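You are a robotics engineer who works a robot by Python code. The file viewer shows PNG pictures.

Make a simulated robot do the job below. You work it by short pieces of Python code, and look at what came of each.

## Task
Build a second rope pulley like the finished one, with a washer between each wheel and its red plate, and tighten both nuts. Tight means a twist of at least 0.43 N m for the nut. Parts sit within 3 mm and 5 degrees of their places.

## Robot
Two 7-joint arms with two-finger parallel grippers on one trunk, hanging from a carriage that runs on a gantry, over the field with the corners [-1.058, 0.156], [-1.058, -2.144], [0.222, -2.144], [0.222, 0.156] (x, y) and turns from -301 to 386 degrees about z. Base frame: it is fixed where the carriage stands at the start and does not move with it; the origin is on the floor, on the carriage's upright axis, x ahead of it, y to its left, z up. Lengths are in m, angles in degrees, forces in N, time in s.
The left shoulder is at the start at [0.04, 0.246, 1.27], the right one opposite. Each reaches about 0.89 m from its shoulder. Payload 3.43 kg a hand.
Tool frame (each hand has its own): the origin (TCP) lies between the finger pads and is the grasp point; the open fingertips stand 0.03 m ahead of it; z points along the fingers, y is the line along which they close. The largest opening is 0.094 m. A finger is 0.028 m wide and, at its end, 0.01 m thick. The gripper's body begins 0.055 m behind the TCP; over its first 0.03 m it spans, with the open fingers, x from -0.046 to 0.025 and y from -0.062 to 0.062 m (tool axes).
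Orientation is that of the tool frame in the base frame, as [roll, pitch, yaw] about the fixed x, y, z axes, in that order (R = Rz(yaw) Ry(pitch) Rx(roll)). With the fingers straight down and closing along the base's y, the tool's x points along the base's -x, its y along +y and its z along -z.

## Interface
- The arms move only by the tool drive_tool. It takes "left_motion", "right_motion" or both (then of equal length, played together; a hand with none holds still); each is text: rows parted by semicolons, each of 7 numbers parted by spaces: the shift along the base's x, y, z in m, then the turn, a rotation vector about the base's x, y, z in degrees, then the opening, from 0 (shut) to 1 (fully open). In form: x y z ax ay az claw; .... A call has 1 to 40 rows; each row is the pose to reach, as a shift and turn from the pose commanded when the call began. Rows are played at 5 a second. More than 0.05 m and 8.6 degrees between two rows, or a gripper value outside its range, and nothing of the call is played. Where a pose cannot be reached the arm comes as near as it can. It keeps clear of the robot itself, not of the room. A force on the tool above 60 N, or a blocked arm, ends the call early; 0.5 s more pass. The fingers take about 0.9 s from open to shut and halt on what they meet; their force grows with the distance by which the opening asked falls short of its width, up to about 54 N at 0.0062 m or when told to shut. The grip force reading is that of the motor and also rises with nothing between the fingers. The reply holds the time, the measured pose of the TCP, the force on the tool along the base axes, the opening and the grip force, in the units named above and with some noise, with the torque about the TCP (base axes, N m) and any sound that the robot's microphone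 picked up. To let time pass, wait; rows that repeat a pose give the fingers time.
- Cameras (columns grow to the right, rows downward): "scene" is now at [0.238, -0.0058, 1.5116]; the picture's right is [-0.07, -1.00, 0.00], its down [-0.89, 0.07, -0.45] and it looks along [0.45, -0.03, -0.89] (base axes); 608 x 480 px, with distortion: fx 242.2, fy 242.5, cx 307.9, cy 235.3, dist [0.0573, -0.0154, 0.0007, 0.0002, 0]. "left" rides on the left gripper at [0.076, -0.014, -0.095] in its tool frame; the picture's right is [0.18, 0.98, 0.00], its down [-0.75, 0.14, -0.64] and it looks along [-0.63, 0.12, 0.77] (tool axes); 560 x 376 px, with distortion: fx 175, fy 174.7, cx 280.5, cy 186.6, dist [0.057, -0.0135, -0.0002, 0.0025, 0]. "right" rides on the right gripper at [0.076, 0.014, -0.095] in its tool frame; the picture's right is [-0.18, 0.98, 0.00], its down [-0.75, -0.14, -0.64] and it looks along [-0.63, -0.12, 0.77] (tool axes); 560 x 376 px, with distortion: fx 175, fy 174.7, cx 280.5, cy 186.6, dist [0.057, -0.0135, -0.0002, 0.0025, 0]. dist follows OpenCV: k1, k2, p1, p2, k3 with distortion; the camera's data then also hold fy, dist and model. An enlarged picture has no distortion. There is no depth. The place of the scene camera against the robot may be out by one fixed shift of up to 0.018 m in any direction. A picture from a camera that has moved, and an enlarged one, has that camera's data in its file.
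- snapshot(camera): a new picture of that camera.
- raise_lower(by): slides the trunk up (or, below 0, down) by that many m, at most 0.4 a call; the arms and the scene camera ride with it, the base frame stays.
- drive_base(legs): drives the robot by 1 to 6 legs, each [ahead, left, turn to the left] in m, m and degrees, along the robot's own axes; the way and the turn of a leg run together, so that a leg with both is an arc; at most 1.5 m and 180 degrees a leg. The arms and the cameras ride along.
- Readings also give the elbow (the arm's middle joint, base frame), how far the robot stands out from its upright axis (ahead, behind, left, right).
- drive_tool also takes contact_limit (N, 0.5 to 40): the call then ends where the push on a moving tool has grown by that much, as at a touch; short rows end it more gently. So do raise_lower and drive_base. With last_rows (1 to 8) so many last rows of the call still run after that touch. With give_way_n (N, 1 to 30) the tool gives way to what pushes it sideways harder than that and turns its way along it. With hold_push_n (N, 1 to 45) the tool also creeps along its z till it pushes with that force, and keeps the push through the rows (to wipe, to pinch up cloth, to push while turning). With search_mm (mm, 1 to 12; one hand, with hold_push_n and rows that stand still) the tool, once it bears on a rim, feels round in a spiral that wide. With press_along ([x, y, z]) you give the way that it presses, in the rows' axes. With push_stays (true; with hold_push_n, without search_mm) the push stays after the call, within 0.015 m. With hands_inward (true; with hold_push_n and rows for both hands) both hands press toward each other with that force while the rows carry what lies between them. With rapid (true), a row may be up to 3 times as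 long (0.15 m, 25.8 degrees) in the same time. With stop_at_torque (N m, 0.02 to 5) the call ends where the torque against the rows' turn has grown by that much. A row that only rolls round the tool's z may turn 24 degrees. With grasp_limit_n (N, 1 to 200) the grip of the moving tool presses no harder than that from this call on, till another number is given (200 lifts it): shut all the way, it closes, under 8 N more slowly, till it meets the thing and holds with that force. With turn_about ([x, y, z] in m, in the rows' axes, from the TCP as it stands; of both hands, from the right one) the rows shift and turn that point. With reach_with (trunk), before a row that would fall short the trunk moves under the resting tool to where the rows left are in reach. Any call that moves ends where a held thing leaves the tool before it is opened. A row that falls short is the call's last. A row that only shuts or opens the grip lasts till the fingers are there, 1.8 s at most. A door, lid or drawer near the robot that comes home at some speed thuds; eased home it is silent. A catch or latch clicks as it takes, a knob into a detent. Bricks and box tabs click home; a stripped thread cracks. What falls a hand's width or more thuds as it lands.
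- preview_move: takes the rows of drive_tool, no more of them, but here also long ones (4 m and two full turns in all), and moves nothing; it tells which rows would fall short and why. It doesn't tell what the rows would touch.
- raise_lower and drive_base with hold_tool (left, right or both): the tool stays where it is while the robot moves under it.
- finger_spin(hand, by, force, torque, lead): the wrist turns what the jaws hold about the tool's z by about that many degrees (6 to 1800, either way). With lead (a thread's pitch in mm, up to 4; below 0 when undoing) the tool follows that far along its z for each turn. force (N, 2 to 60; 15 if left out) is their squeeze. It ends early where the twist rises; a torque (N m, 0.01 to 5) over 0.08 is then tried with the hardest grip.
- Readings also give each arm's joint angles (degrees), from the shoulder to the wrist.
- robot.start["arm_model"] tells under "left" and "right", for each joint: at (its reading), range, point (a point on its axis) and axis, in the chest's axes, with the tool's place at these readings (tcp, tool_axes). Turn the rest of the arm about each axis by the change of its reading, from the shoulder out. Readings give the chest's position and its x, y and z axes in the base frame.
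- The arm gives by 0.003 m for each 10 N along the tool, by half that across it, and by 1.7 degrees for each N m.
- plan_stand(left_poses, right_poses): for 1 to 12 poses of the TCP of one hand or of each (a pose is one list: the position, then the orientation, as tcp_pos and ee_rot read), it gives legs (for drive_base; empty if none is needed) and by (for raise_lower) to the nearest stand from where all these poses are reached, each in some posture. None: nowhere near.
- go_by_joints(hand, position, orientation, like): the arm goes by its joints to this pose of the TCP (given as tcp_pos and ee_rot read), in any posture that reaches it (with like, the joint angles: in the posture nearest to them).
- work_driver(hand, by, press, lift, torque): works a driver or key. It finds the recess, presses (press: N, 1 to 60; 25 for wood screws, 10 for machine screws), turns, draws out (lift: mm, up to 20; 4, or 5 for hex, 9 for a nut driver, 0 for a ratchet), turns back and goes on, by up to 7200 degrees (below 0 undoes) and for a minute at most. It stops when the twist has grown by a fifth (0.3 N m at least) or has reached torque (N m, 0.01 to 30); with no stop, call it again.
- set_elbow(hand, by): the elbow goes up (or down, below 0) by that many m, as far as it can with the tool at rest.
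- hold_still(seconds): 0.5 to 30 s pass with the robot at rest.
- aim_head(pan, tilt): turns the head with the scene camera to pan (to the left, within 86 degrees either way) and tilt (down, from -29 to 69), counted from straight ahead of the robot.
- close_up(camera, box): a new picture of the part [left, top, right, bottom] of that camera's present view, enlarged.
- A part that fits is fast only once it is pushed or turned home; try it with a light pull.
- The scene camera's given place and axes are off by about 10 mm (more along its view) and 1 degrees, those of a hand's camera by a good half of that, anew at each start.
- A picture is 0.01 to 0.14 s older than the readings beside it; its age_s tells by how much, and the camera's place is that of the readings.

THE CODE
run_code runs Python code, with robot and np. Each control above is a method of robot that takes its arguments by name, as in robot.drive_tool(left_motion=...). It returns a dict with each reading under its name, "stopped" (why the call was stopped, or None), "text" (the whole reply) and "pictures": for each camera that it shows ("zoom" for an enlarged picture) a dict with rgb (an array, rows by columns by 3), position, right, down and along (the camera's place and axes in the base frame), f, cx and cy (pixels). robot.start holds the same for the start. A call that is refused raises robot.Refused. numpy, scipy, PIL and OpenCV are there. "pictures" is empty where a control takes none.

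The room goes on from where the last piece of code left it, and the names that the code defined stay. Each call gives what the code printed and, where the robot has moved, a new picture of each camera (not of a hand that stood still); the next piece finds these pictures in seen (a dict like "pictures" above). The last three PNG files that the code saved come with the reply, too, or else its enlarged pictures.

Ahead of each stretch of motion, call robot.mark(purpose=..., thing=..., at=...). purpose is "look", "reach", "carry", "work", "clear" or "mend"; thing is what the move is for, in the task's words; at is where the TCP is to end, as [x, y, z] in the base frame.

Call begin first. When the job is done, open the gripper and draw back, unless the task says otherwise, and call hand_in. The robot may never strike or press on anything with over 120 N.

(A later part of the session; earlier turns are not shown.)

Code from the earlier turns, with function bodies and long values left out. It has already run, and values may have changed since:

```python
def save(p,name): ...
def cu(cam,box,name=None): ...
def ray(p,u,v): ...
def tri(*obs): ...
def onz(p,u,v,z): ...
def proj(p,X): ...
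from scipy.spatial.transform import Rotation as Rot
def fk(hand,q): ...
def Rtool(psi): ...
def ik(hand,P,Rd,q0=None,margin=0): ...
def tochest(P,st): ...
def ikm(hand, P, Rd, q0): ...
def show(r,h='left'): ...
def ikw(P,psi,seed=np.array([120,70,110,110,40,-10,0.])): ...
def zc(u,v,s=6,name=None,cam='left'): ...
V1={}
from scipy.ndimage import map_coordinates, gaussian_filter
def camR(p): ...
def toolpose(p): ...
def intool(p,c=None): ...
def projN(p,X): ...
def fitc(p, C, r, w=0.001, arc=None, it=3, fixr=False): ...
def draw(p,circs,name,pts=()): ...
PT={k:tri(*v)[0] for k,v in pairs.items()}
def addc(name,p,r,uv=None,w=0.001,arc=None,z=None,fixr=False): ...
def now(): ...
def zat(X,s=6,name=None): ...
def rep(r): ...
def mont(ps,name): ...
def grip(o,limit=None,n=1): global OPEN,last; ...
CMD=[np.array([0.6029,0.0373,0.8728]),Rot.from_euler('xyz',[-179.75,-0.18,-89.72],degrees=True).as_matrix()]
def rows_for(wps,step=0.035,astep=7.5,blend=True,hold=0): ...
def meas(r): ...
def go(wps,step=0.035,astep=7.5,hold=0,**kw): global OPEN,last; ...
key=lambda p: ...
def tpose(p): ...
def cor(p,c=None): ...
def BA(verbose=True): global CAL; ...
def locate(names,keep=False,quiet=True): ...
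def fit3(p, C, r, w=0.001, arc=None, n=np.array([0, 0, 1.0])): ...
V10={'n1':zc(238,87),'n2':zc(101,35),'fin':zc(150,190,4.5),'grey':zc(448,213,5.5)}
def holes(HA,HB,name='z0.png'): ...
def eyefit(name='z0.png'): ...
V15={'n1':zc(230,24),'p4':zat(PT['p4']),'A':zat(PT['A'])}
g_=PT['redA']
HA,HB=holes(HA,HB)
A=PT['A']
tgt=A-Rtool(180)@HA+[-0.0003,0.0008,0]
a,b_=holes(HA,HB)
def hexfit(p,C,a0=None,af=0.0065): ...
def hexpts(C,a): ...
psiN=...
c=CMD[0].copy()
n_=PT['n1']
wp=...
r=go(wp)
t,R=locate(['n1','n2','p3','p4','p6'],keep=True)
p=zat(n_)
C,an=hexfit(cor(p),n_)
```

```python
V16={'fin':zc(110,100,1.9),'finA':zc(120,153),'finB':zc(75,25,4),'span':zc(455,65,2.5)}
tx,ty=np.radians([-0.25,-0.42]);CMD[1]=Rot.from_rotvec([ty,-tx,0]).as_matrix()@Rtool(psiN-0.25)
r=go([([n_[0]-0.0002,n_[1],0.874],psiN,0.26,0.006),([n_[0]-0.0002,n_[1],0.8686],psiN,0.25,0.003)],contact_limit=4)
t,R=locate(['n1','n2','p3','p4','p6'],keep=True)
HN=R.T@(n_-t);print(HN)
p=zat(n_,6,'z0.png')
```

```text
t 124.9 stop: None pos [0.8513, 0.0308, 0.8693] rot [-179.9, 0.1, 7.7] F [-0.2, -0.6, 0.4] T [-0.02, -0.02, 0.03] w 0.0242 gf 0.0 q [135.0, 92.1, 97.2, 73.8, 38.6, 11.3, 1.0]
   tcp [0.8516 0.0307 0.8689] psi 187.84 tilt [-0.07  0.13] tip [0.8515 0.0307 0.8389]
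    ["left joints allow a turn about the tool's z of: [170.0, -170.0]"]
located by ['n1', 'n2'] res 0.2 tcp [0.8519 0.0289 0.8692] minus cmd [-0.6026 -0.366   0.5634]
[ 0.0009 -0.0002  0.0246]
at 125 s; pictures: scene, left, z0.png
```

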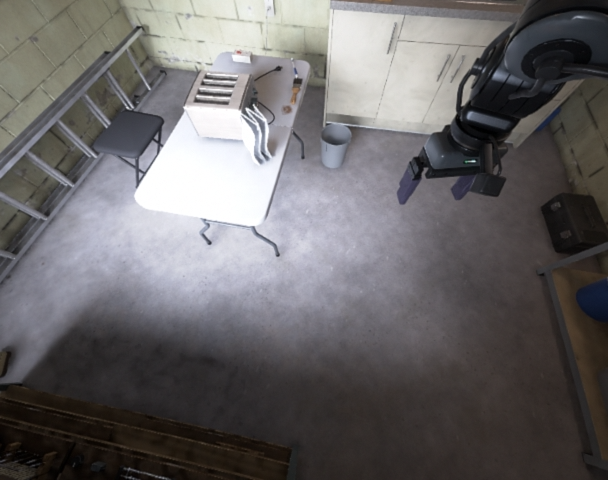

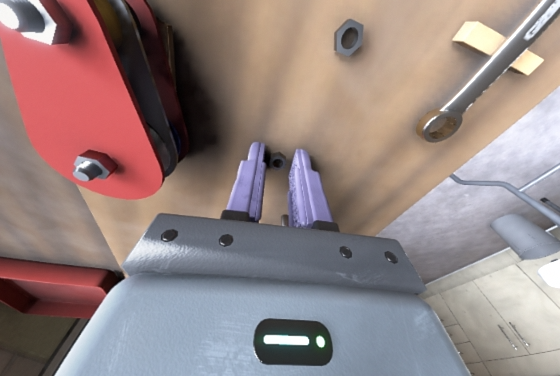

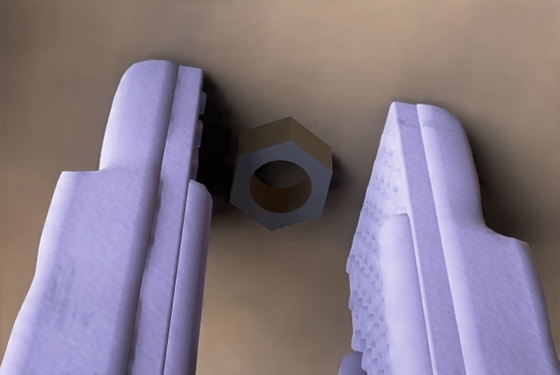

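```python
c=CMD[0].copy()+[0.0007,0.0003,0]
r=robot.drive_tool(left_motion='0.0007 0.0003 0 0 0 0 0.25; 0.0007 0.0003 0 0 0 0 0',grasp_limit_n=20);CMD[0]=c;OPEN=0;rep(r)
t,R=locate(['n1','n2'])
HN=R.T@(n_-t);p=zc(277,160,6);h,rr,g=fitc(intool(p),HN,.00425,.0008);print(HN,h,rr,g);HN=h
Bt=PT['B']+[-0.0002,0.0003,0];tgt=Bt-Rtool(psiN)@HN+[0,0.0003,0]
if 0.011<r['left_gripper_width']<0.0135:
    robot.mark(purpose='carry',thing='first nut',at=[tgt[0],tgt[1],0.926])
    r=go([([c[0],c[1],0.935],psiN,0,0.02),([0.82,0.007,0.95],psiN,0),([tgt[0],tgt[1],0.95],psiN,0),([tgt[0],tgt[1],0.932],psiN,0,0.008)])
    t,R=locate(['p3','p4','p5','p6','A'])
    p=zc(277,158,6);h,rr,g=fitc(intool(p),HN,.00425,.0006);print(h,rr,g)
    print('nut bottom - B',(t+R@(h+[0,0,.0065])-Bt)*1000)
    draw(cor(p),[(t+R@h,.00425),(Bt,.003),(Bt-[0,0,0.0137],.0045),(Bt-[0,0,0.007],.004)],'z0.png')
```

```text
t 126.6 stop: None pos [0.8522, 0.0299, 0.8694] rot [-180.0, 0.1, 7.7] F [-0.5, -0.6, -0.7] T [-0.02, -0.02, 0.0] w 0.0126 gf 17.0 q [135.0, 92.2, 97.2, 73.5, 38.6, 11.4, 1.1]
   tcp [0.8528 0.0299 0.8692] psi 187.82 tilt [ 0.05 -0.01] tip [0.8528 0.0299 0.8392]
    ["left joints allow a turn about the tool's z of: [170.0, -170.0]"]
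located by ['n1', 'n2'] res 1.3 tcp [0.853  0.0291 0.8692] minus cmd [-0.2112 -0.4611  0.6218]
[-0.0003 -0.0002  0.0247] [-0.0004  0.      0.0247] 0.00430826578253629 0.8888888888888888
t 129.1 stop: None pos [0.7768, -0.0207, 0.9325] rot [-179.9, 0.1, 7.7] F [0.7, -0.8, 0.5] T [0.02, 0.0, 0.02] w 0.0125 gf 16.5 q [130.8, 77.3, 95.6, 102.8, 43.7, -1.0, -6.8]
   tcp [ 0.7778 -0.0213  0.9332] psi 187.79 tilt [0.01 0.07] tip [ 0.7778 -0.0212  0.9032]
    ["left joints allow a turn about the tool's z of: [170.0, -180.0]"]
located by ['p3', 'p4'] res 0.4 tcp [ 0.7775 -0.0225  0.9333] minus cmd [-0.2889 -0.6551  1.299 ]
[-0.0004  0.      0.0247] 0.004355827741842725 0.8222222222222222
nut bottom - B [-0.2994 -0.3167  5.2338]
at 129 s; pictures: scene, left, z0.png
```

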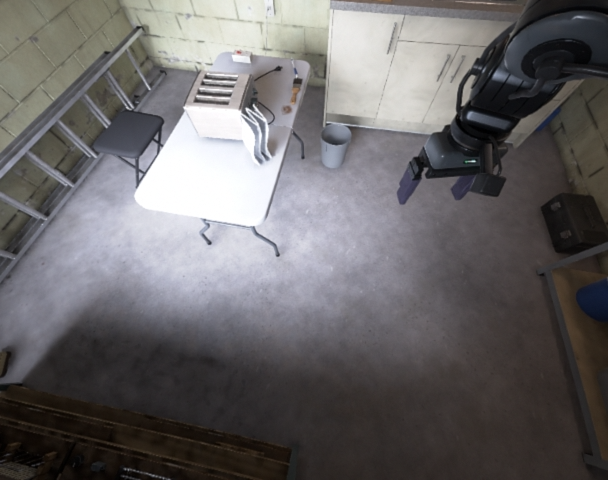

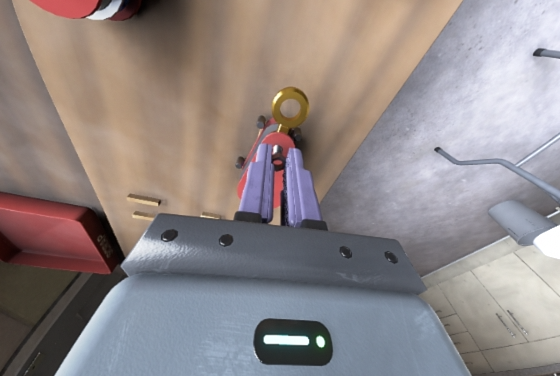

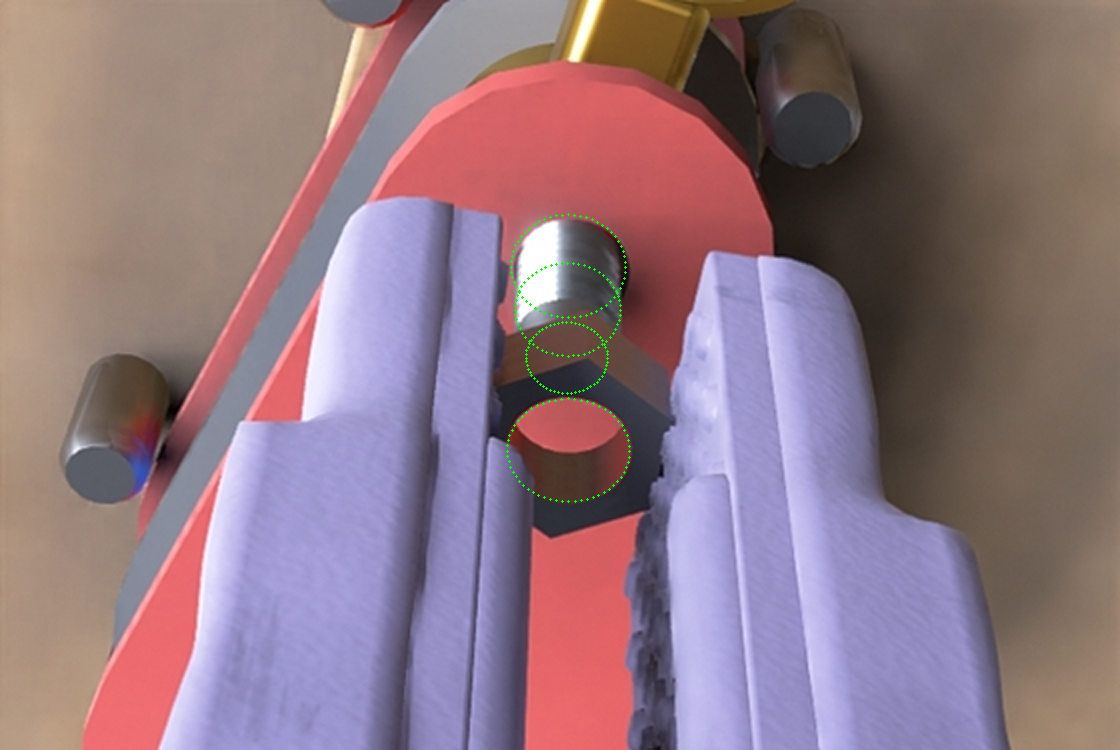

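```python
c=CMD[0].copy()+[0.0003,0.0002,0]
r=go([(c-[0,0,0.003],psiN,0,0.003),(c-[0,0,0.0105],psiN,0,0.001)],contact_limit=3)
t,R=locate(['p3','p4','p5','p6','A'])
p=zc(277,158,6);h,rr,g=fitc(intool(p),HN,.00425,.0006);print(h,rr,g)
print('nut bottom - B',(t+R@(h+[0,0,.0065])-Bt)*1000)
draw(cor(p),[(t+R@h,.00425),(Bt,.003)],'z0.png')
```

```text
t 131.4 stop: None pos [0.7779, -0.0201, 0.9224] rot [-180.0, 0.1, 7.7] F [0.0, 0.9, -0.3] T [-0.04, 0.02, 0.01] w 0.0125 gf 17.0 q [131.3, 78.7, 96.7, 101.4, 42.1, -1.0, -6.7]
   tcp [ 0.7781 -0.0213  0.9215] psi 187.79 tilt [0.08 0.08] tip [ 0.7781 -0.0213  0.8915]
    ["left joints allow a turn about the tool's z of: [170.0, -180.0]"]
located by ['p3', 'p4', 'p6'] res 0.8 tcp [ 0.778  -0.0224  0.922 ] minus cmd [-0.0744 -0.6805  0.4987]
[-0.0004  0.      0.0247] 0.004317860411340641 0.7333333333333333
nut bottom - B [ 0.25   -0.1337 -6.0669]
at 131 s; pictures: scene, left, z0.png
```

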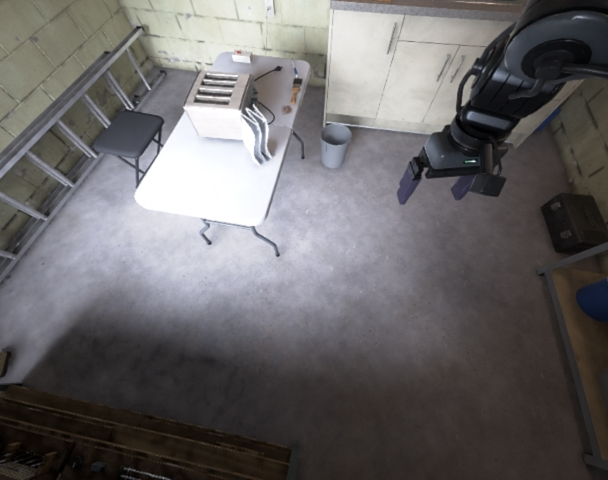

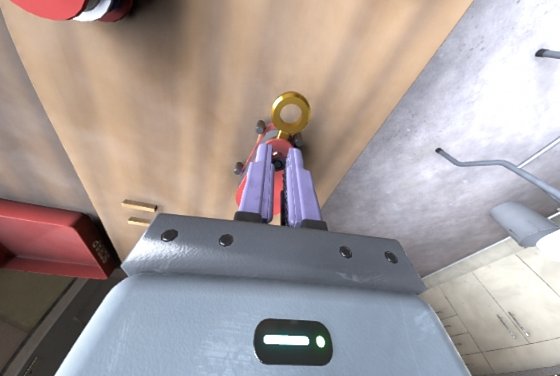

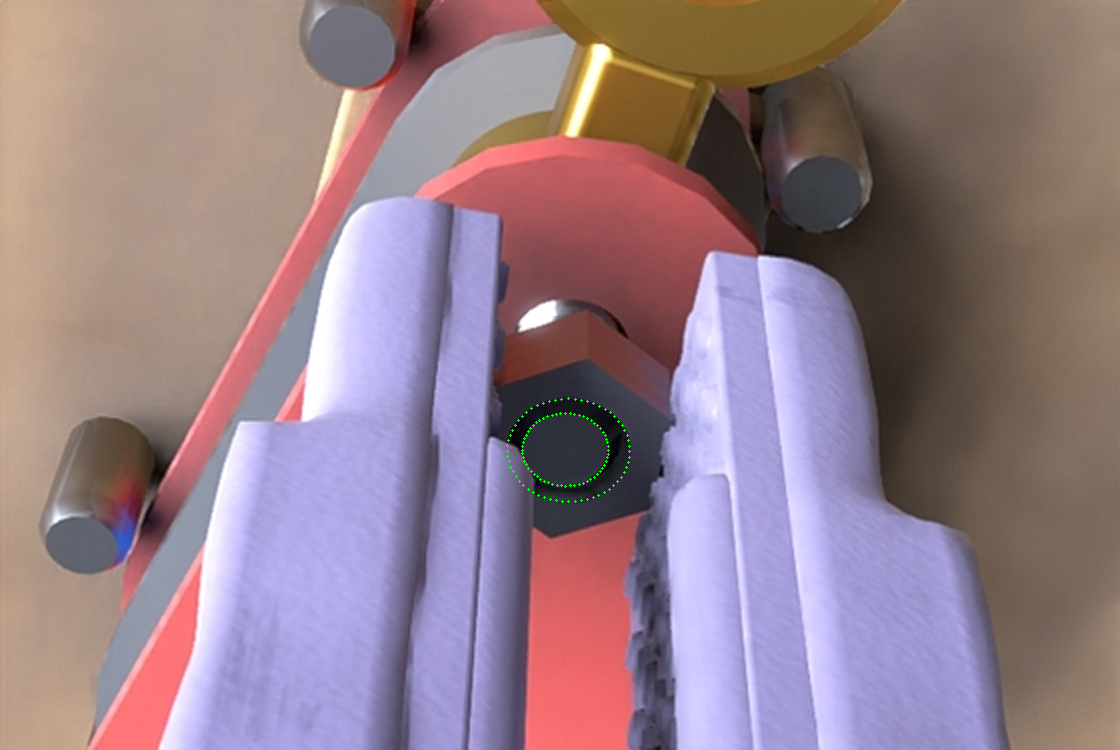

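```python
c=CMD[0].copy()
r=go([(c-[0.0001,0,0.006],psiN,0,0.0007)],contact_limit=3)
t,R=locate(['p3','p4','p5','p6','B'])
p=zc(277,158,6);h,rr,g=fitc(intool(p),HN,.00425,.0006);print(h,rr,g)
print('nut bottom - B',(t+R@(HN+[0,0,.0065])-Bt)*1000)
draw(cor(p),[(t+R@HN,.00425),(Bt,.003)],'z0.png')
```

```text
!! short of aim by [0.0005 0.0005 0.003 ]
t 133.6 stop: stopped in row 8 (left hand): the force on the tool changed by as much as was asked; the commanded pose now lies on the row's line, as far along as the tool got pos [0.7786, -0.0214, 0.919] rot [-180.0, 0.1, 7.7] F [-0.3, -0.4, 0.3] T [0.0, 0.03, 0.03] w 0.0125 gf 17.5 q [131.5, 79.1, 97.0, 101.1, 41.6, -1.1, -6.7]
   tcp [ 0.7783 -0.0209  0.9179] psi 187.79 tilt [0.04 0.04] tip [ 0.7783 -0.0209  0.8879]
    ["left joints allow a turn about the tool's z of: [170.0, -180.0]", "stopped in row 8 (left hand): the force on the tool changed by as much as was asked; the commanded pose now lies on the row's line, as far along as the tool got"]
located by ['p3', 'p4', 'p6', 'B'] res 1.6 tcp [ 0.778  -0.0224  0.9189] minus cmd [ 0.0337 -0.7482  0.4295]
[-0.0009 -0.0002  0.0247] 0.004250371513450346 0.5
nut bottom - B [ 0.2578 -0.2209 -9.1671]
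at 134 s; pictures: scene, left, z0.png
```

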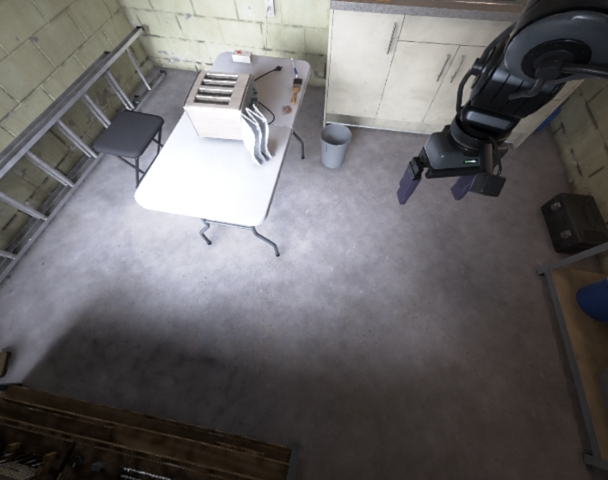

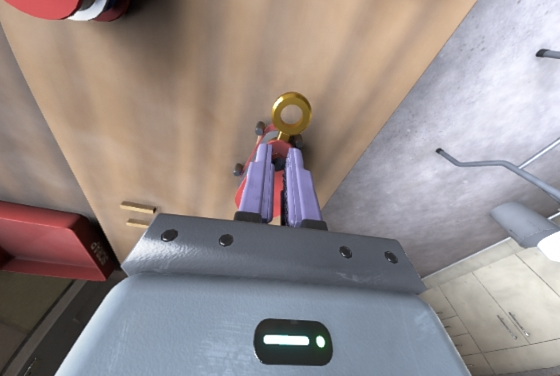

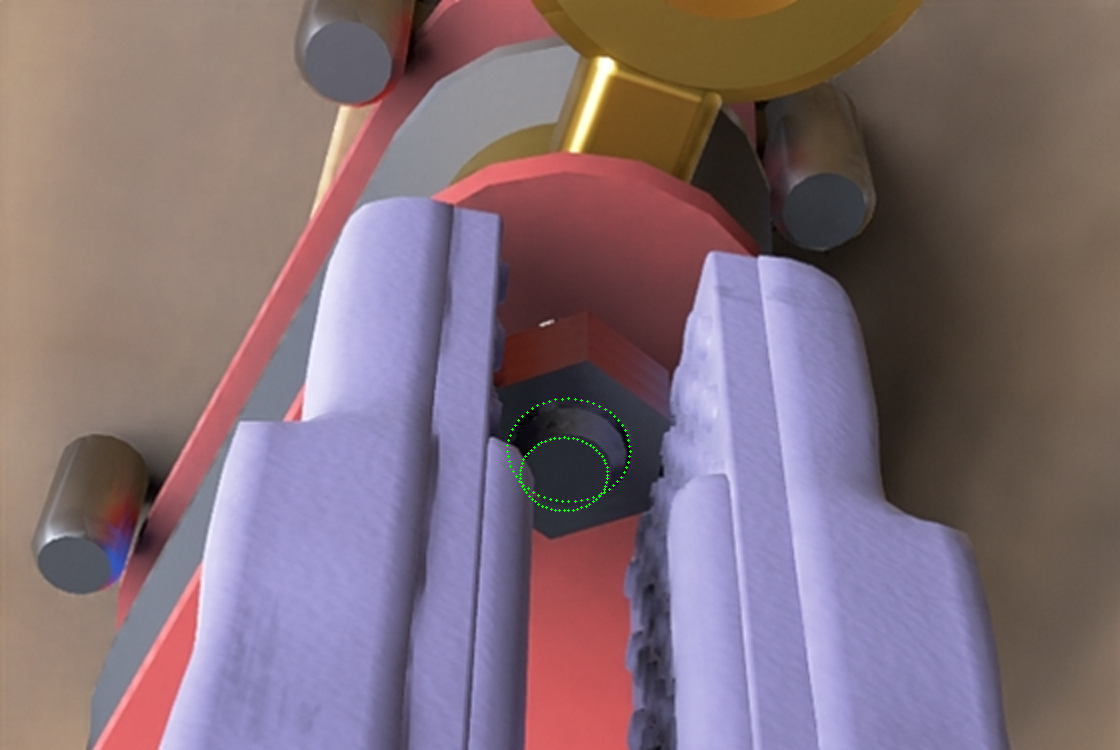

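```python
robot.mark(purpose='work',thing='first nut',at=[c[0],c[1],0.914])
r=robot.finger_spin(hand='left',by=360,force=15,lead=1.25);rep(r)
t,R=locate(['p1','p2','p3','p4','p5','p6','B','n2'])
p=zc(277,158,6);draw(cor(p),[(Bt,.003)],'z0.png')
p=zc(280,135,2.5,'z1.png')
```

```text
t 151.2 stop: None pos [0.7773, -0.0206, 0.9154] rot [-179.9, -0.2, 7.6] F [0.2, 0.2, -0.2] T [-0.03, 0.02, -0.01] w 0.0215 gf 0.1 q [129.9, 79.3, 98.5, 101.0, 41.7, -1.6, -6.9]
   tcp [ 0.7777 -0.0214  0.9177] psi 187.55 tilt [0.18 0.07] tip [ 0.7778 -0.0213  0.8877]
    ['fingers rolled: 360.0', 'strokes: 4']
located by ['p3', 'p4', 'p6', 'B'] res 1.4 tcp [ 0.7777 -0.0221  0.9176] minus cmd [-0.3396 -0.443  -0.8658]
at 151 s; pictures: scene, left, z0.png, z1.png
```

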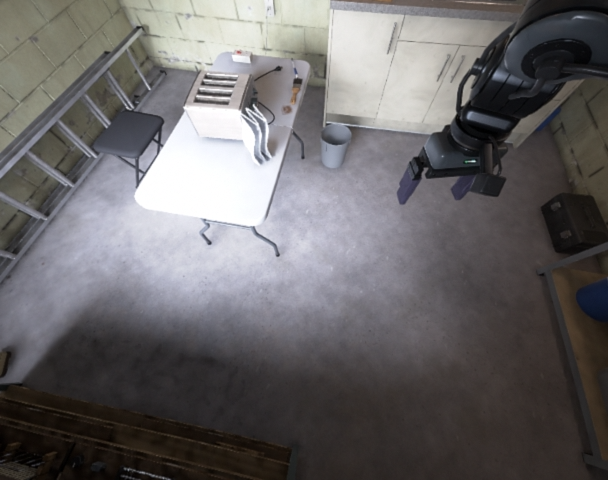

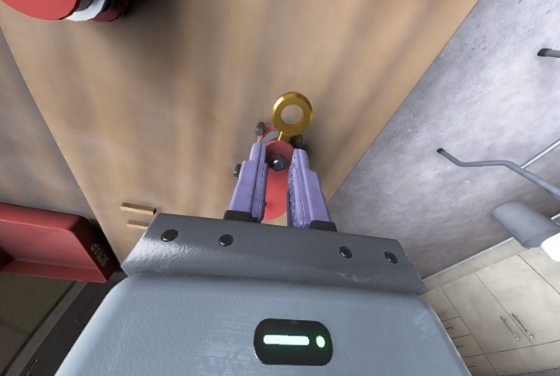

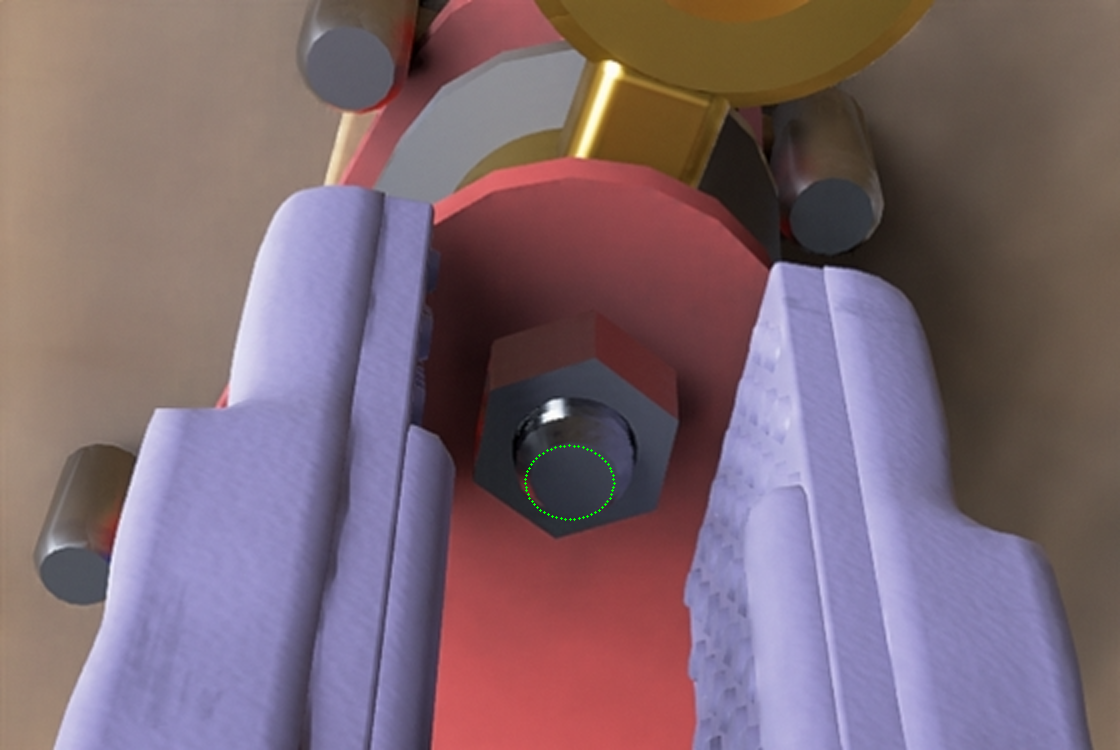

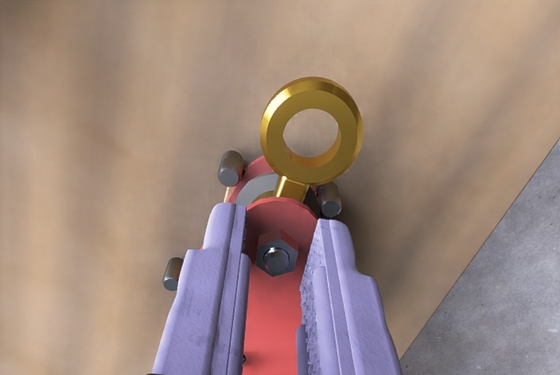

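```python
def eyedir(name='z0.png'):
    C0=PT['B']+[0.035,0,-0.0205];p=zat(C0,6)
    C,rr,g=fitc(cor(p),C0,.0089,.0025);C3,tl,g3=fit3(cor(p),C,.0089,.0006)
    d=C-Bt;print('ring',C,round(rr*1000,2),g,'dir %.2f'%np.degrees(np.arctan2(d[1],d[0])),C3,tl)
    draw(cor(p),[(C,.0089),(C,.014)],name)
eyedir()
```

```text
ring [ 0.8121 -0.0228  0.8764] 9.0 0.9111111111111111 dir -0.90 [ 0.8127 -0.0225  0.8782] [ 0.114  -0.6027]
at 151 s; pictures: z0.png
```

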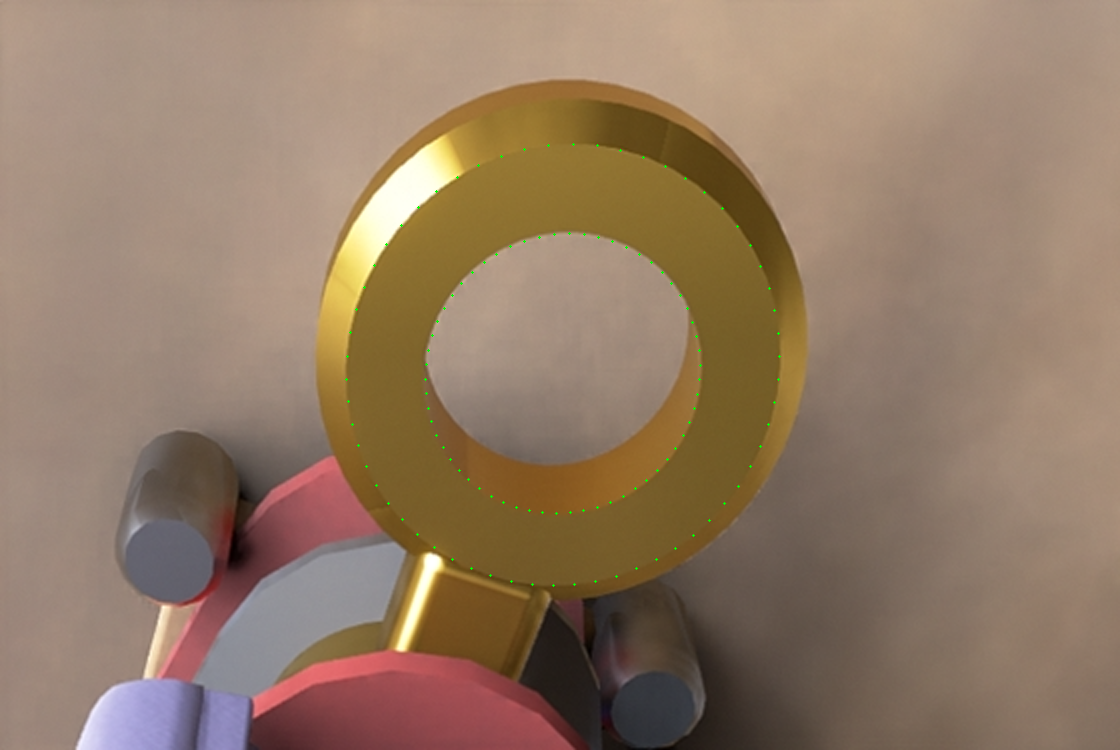

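```python
r=robot.finger_spin(hand='left',by=1260,force=15,lead=1.25,torque=0.55);rep(r)
t,R=locate(['p1','p2','p3','p4','p5','p6','B','n2'])
p=zc(277,158,6);draw(cor(p),[(Bt,.003)],'z0.png')
for z in (0.8895,0.8905): print(hexfit(cor(p),np.r_[Bt[:2],z]))
p=zc(280,135,2.5,'z1.png')
```

```text
t 208.1 stop: it turns too hard, or the strokes slip, at about 0.49 N m pos [0.7761, -0.0229, 0.9125] rot [-179.5, 0.3, -30.0] F [0.0, 0.0, 0.5] T [-0.01, -0.02, 0.01] w 0.0206 gf 0.0 q [125.4, 79.2, 103.0, 101.1, 41.1, -2.1, -44.0]
   tcp [ 0.7752 -0.0226  0.9135] psi 149.87 tilt [-0.06  0.6 ] tip [ 0.7752 -0.0223  0.8835]
    ['fingers rolled: 1089.0', 'strokes: 10', 'stopped: it turns too hard, or the strokes slip, at about 0.49 N m']
located by ['p5', 'p6', 'B'] res 7.1 tcp [ 0.776  -0.0226  0.9141] minus cmd [-1.9876 -0.8932 -4.3197]
(array([ 0.7773, -0.0232,  0.8895]), np.float64(2.0252486466684836))
(array([ 0.777 , -0.0227,  0.8905]), np.float64(15.310900276764032))
at 208 s; pictures: scene, left, z0.png, z1.png
```

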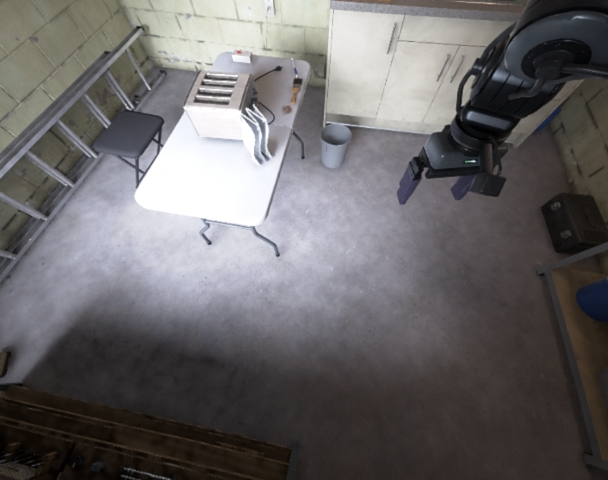

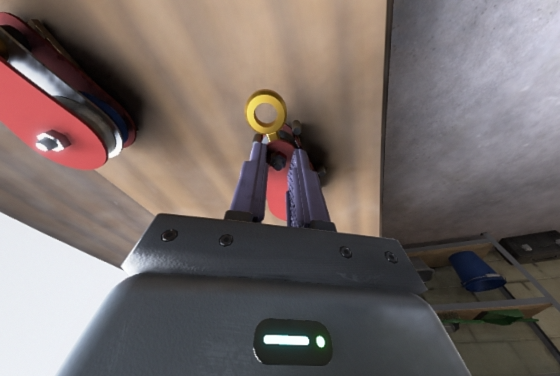

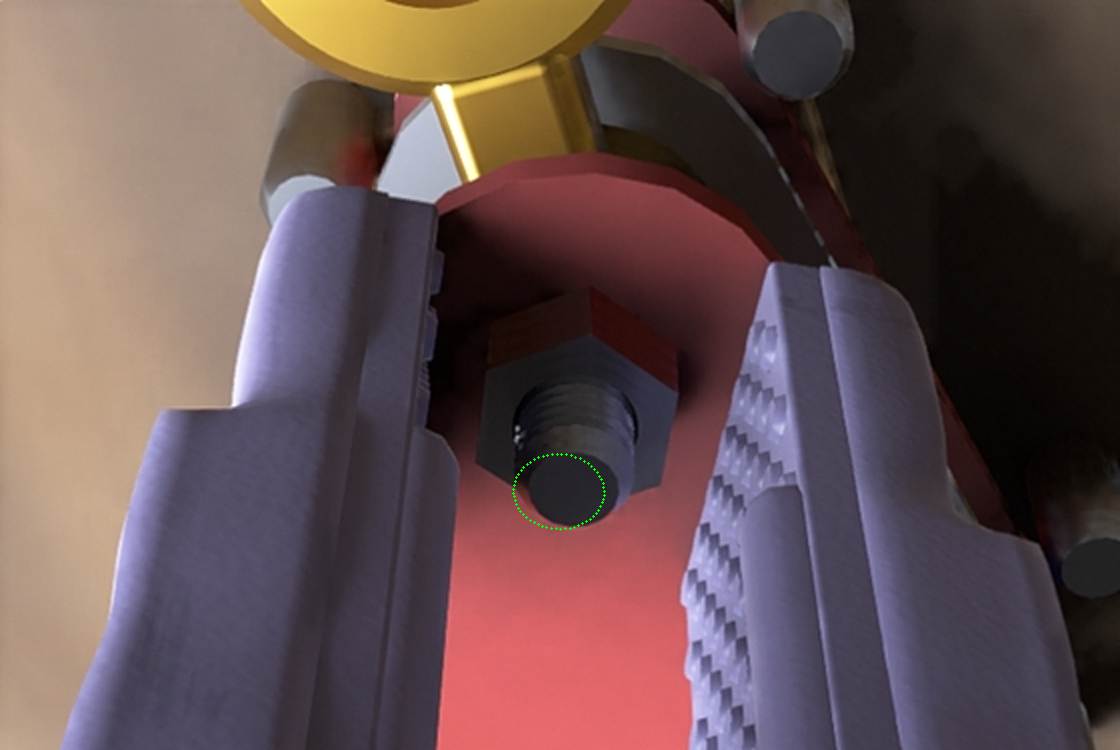

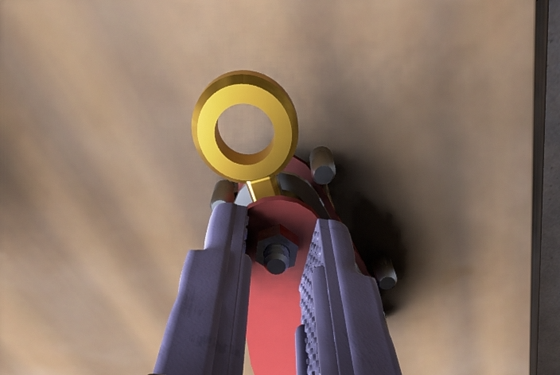

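```python
t,R=locate(['p5','p6'])
p=zat(PT['B']);cB=fitc(cor(p),PT['B'],.003,.0012);print(cB)
Bt=cB[0].copy();eyedir()
for z in (0.8885,0.889,0.8895,0.890):
    C0=onz(cor(p),*projN(cor(p),np.r_[Bt[:2],0.8893]),z);print(z,hexfit(cor(p),C0))
C,an=hexfit(cor(p),np.r_[Bt[:2],0.8893]);draw(cor(p),[(Bt,.003)],'z1.png',hexpts(C,an))
```

```text
located by ['p5', 'p6'] res 0.6 tcp [ 0.7756 -0.0228  0.9136] minus cmd [-2.4315 -1.1388 -4.8507]
(array([ 0.7772, -0.0236,  0.8969]), np.float64(0.0029749684288502614), 0.9333333333333333)
ring [ 0.8134 -0.0222  0.8764] 10.1 0.23333333333333334 dir 2.23 [ 0.8167 -0.0245  0.8883] [ -4.8859 -10.662 ]
0.8885 (array([ 0.7766, -0.0234,  0.8885]), np.float64(2.2595786771544817))
0.889 (array([ 0.7769, -0.0235,  0.889 ]), np.float64(2.0496867094653295))
0.8895 (array([ 0.7772, -0.0236,  0.8895]), np.float64(1.7176702077934067))
0.89 (array([ 0.7775, -0.0237,  0.89  ]), np.float64(0.8859325497597448))
at 208 s; pictures: z0.png, z1.png
```

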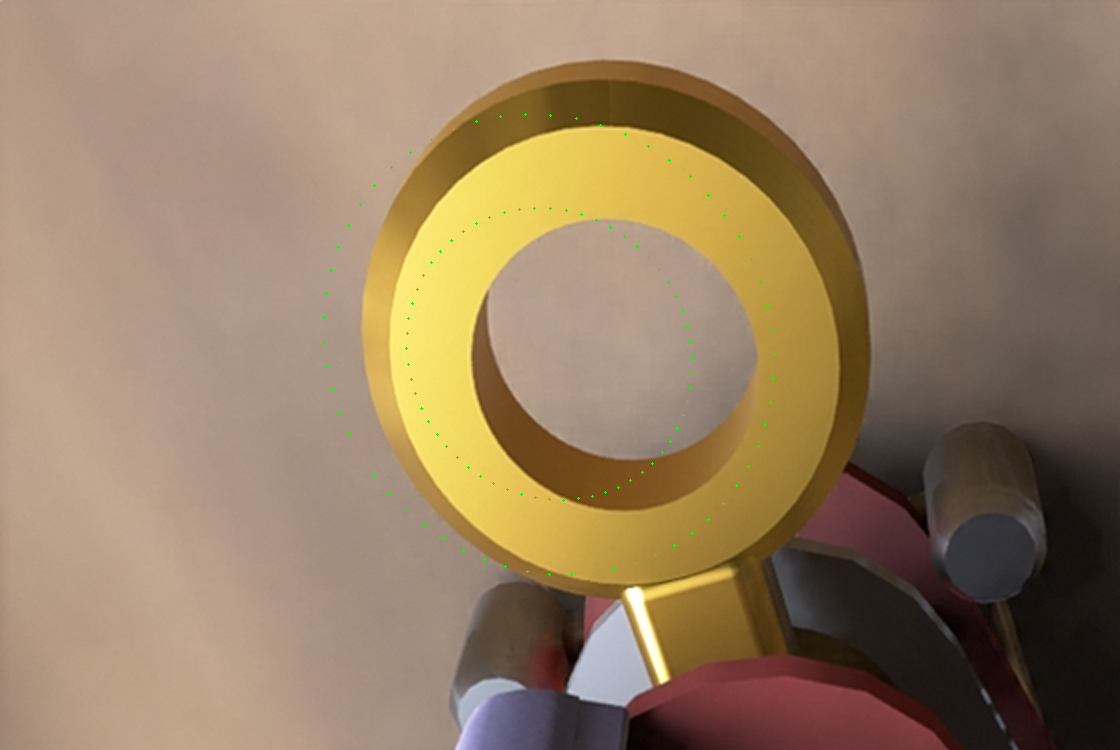

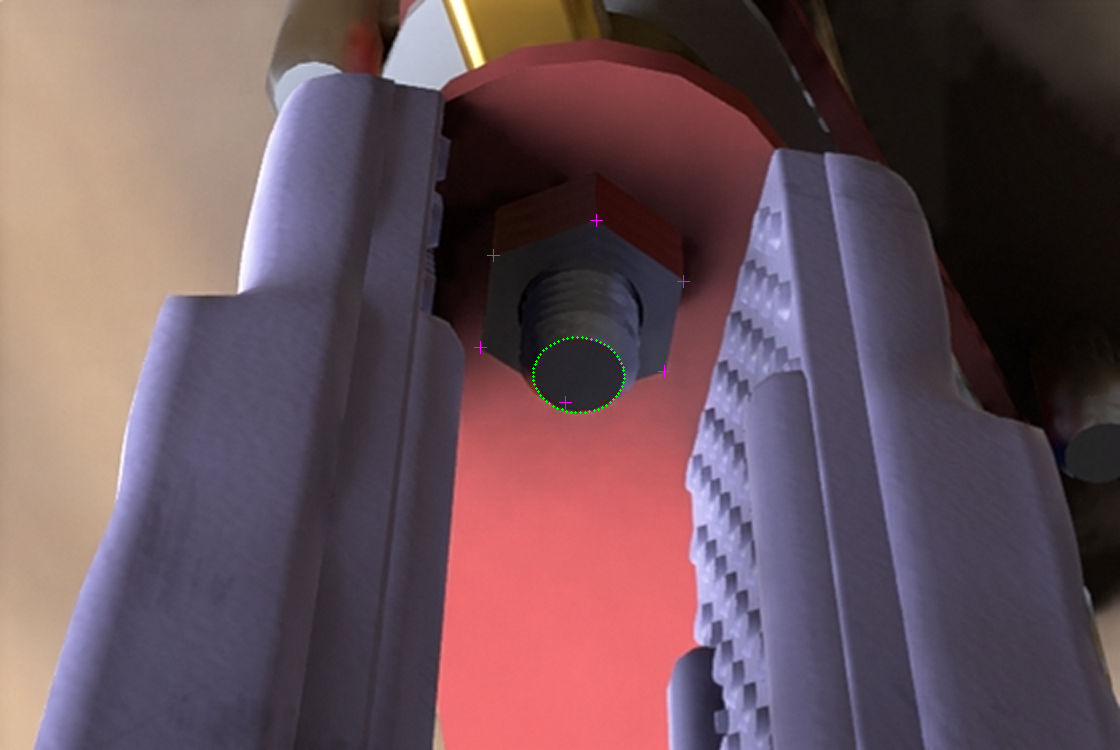

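```python
def eyedir(name='z0.png'):
    C0=PT['B']+[0.035,0,-0.0203];p=zat(C0,5.5);best=None
    for dy in np.arange(-0.008,0.0081,0.002):
        C,rr,g=fitc(cor(p),C0+[0,dy,0],.0089,.0018)
        if abs(rr-.0089)<.0004 and (best is None or g>best[2]): best=(C,rr,g)
    C,rr,g=best
    d=C-Bt;print('ring',C,round(rr*1000,2),g,'dir %.2f'%np.degrees(np.arctan2(d[1],d[0])))
    draw(cor(p),[(C,.0089),(C,.014)],name);return C,p
C,p=eyedir()
q=cor(zat(PT['B']+[0.035,0,-0.0205],6))
for (a,b) in [((631/2,592/2),(663/2,680/2)),((738/2,570/2),(757/2,655/2))]:
    d=onz(q,*a,0.876)-onz(q,*b,0.876);print(np.degrees(np.arctan2(d[1],d[0])))
```

```text
ring [ 0.8116 -0.0258  0.8766] 8.95 0.9666666666666667 dir -3.69
-3.011777217412192
-8.34069917291053
at 208 s; pictures: z0.png
```

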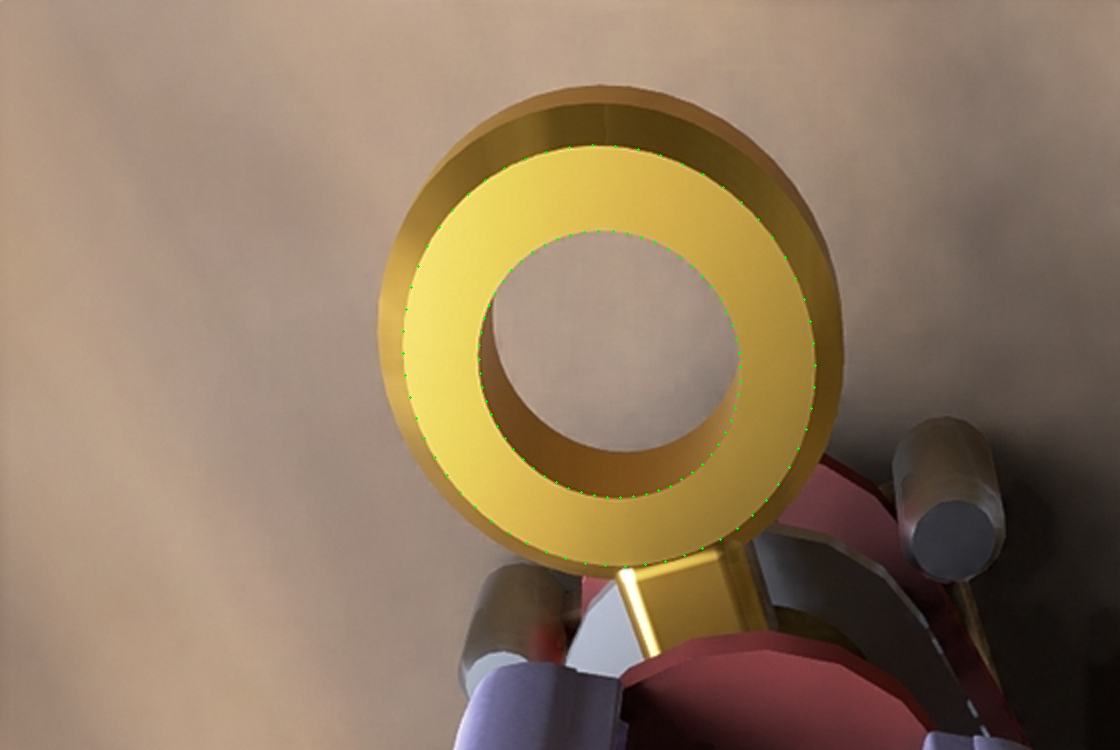

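```python
def resync(r,t):
    global OPEN
    R1=Rot.from_euler('xyz',r['left_ee_rot'],degrees=True);R2=Rot.from_matrix(now()[1])
    CMD[0]=t+[0,0.0005,-0.0004];CMD[1]=Rot.concatenate([R1,R2]).mean().as_matrix();OPEN=r['left_gripper_width']/0.094
resync(r,t);c=CMD[0].copy();n_=PT['n2'];psiN=150
robot.mark(purpose='reach',thing='second nut',at=[n_[0],n_[1],0.869])
wp=[([c[0],c[1],0.945],150,0.26,0.015),([0.84,-0.005,0.945],psiN,0.3),([n_[0],n_[1]+0.0004,0.915],psiN,0.3),([n_[0],n_[1]+0.0004,0.885],psiN,0.30,0.012)]
print(robot.preview_move(left_motion=rows_for(wp))['text'])
r=go(wp)
t,R=locate(['n2','p3','p4','p6'],keep=True)
p=zat(n_);C,an=hexfit(cor(p),n_);print(C,an);draw(cor(p),[(C,.0042)],'z0.png',hexpts(C,an)+hexpts(C-[0,0,.0065],an))
V17={'side':zat([0.77,-0.022,0.868],5,'z1.png')}
```

```text
every row is in reach
t 211.0 stop: None pos [0.9384, 0.0179, 0.8858] rot [-179.9, 0.3, -30.2] F [-0.8, -1.2, -0.1] T [0.02, 0.03, -0.02] w 0.029 gf 0.2 q [131.0, 93.7, 105.7, 57.4, 37.0, 24.5, -29.4]
   tcp [0.9383 0.0178 0.8856] psi 149.78 tilt [-0.06  0.12] tip [0.9382 0.0179 0.8556]
    ["left joints allow a turn about the tool's z of: [140.0, -200.0]"]
located by ['n2'] res 0.2 tcp [0.9379 0.0171 0.8857] minus cmd [ 0.2277 -0.5241  0.6787]
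[0.9378 0.0173 0.8445] 1.0209998087242589
at 211 s; pictures: scene, left, z0.png, z1.png
```

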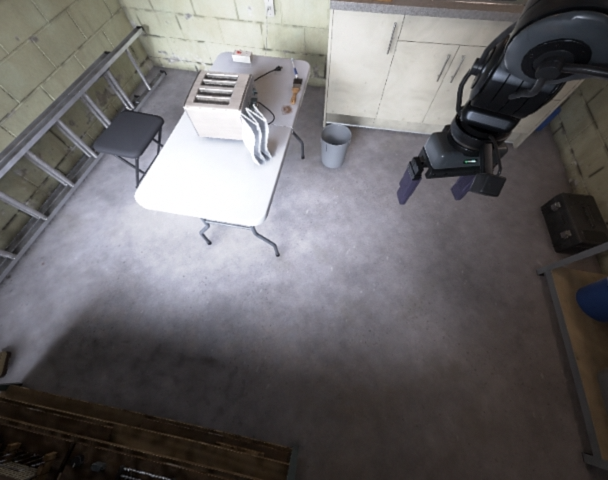

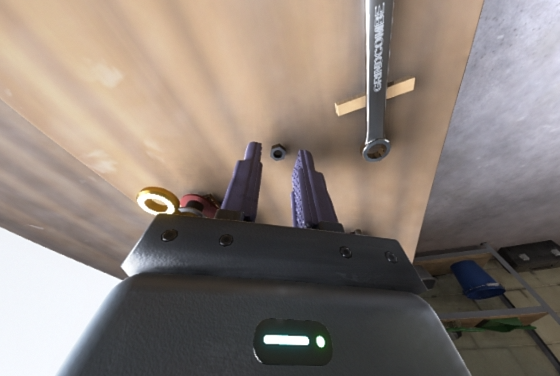

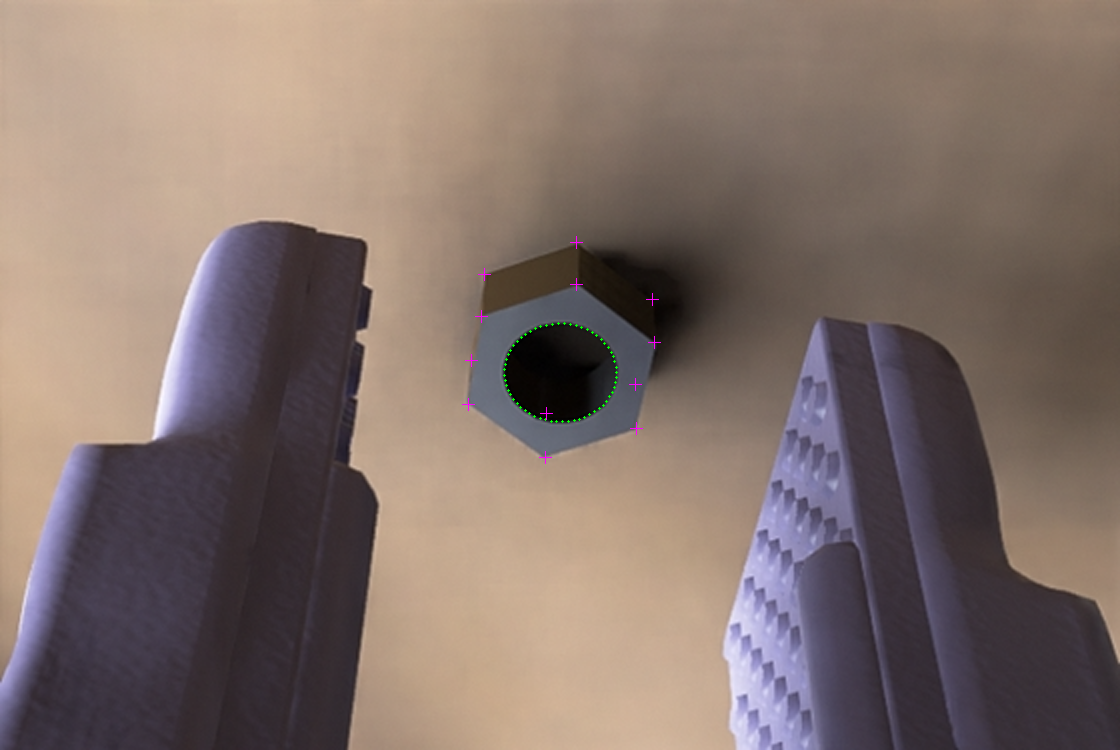

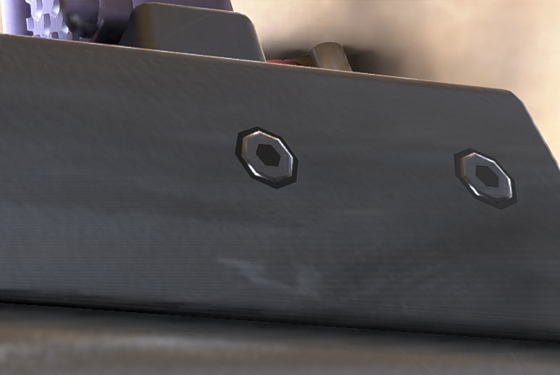

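```python
V17['span']=zc(377,85,2.2);V17['ring']=zc(377,150)
psiN=151
r=go([([n_[0]-0.0001,n_[1]+0.0005,0.874],psiN,0.26,0.006),([n_[0]-0.0001,n_[1]+0.0005,0.8688],psiN,0.25,0.003)],contact_limit=4)
r=grip(0,20)
t,R=locate(['n2'])
HN=R.T@(n_-t);p=zc(277,160,6);h,rr,g=fitc(intool(p),HN,.00425,.0008);print(HN,h,rr,g);HN=h
c=CMD[0].copy();At=PT['A'].copy();tgt=At-Rtool(psiN)@HN+[0,0.0005,0]
if 0.011<r['left_gripper_width']<0.0135:
    robot.mark(purpose='carry',thing='second nut',at=[tgt[0],tgt[1],0.919])
    r=go([([c[0],c[1],0.915],psiN,0,0.02),([0.86,0.003,0.955],psiN,0),([tgt[0],tgt[1],0.955],psiN,0),([tgt[0],tgt[1],0.947],psiN,0,0.008)])
    t,R=locate(['p1','p3','p4','p5','p6'])
    p=zat(PT['B']);cB=fitc(cor(p),Bt,.003,.001);print('B',cB);Bt=cB[0].copy();eyedir('z1.png')
    p=zc(277,152,6);h,rr,g=fitc(intool(p),HN,.00425,.0006);print(h,rr,g)
    cA=fitc(cor(p),At,.003,.0012);print('A',cA)
    print('nut bottom - A',(t+R@(h+[0,0,.0065])-cA[0])*1000)
    draw(cor(p),[(t+R@h,.00425),(cA[0],.003)],'z0.png')
```

```text
t 212.7 stop: None pos [0.9383, 0.0184, 0.8694] rot [-179.9, 0.1, -29.0] F [-0.1, 0.4, 0.0] T [0.0, -0.03, -0.01] w 0.0231 gf 0.1 q [133.2, 96.2, 106.7, 54.8, 33.7, 26.0, -30.3]
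   tcp [0.9375 0.0191 0.8705] psi 150.91 tilt [-0.19  0.17] tip [0.9374 0.0192 0.8405]
    ["left joints allow a turn about the tool's z of: [150.0, -210.0]"]
t 214.5 stop: None pos [0.9384, 0.0183, 0.8693] rot [-179.9, 0.1, -29.0] F [0.5, -0.1, 0.2] T [-0.02, 0.02, -0.03] w 0.0124 gf 17.5 q [133.2, 96.2, 106.8, 54.8, 33.6, 26.1, -30.3]
   tcp [0.9376 0.019  0.8705] psi 150.90 tilt [-0.19  0.16] tip [0.9375 0.0191 0.8405]
    ["left joints allow a turn about the tool's z of: [150.0, -210.0]"]
located by [] res None tcp [0.9376 0.019  0.8705] minus cmd [-0.0409  1.2313  1.7086]
[0.0011 0.0015 0.026 ] [0.0011 0.0017 0.026 ] 0.004074191602835012 0.4444444444444444
t 217.2 stop: None pos [0.7187, -0.0193, 0.948] rot [-179.9, 0.1, -29.0] F [0.2, 0.0, -0.3] T [0.01, 0.02, 0.01] w 0.0124 gf 17.2 q [122.3, 77.5, 98.3, 112.2, 50.0, -7.7, -50.9]
   tcp [ 0.7175 -0.0201  0.9466] psi 150.84 tilt [-0.06  0.08] tip [ 0.7175 -0.0201  0.9166]
    ["left joints allow a turn about the tool's z of: [120.0, -220.0]"]
located by ['p4', 'p6'] res 0.2 tcp [ 0.7173 -0.0201  0.9468] minus cmd [-0.1986 -0.1766 -0.1914]
B (array([ 0.7772, -0.0236,  0.8969]), np.float64(0.0029791718177224653), 1.0)
ring [ 0.8114 -0.0258  0.8766] 8.91 1.0 dir -3.72
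[0.0005 0.0018 0.026 ] 0.004624112869082197 0.3
A (array([ 0.7175, -0.0216,  0.8969]), np.float64(0.003001782736679496), 0.7666666666666667)
nut bottom - A [-0.6737 -0.2783 17.4886]
at 217 s; pictures: scene, left, z1.png, z0.png
```

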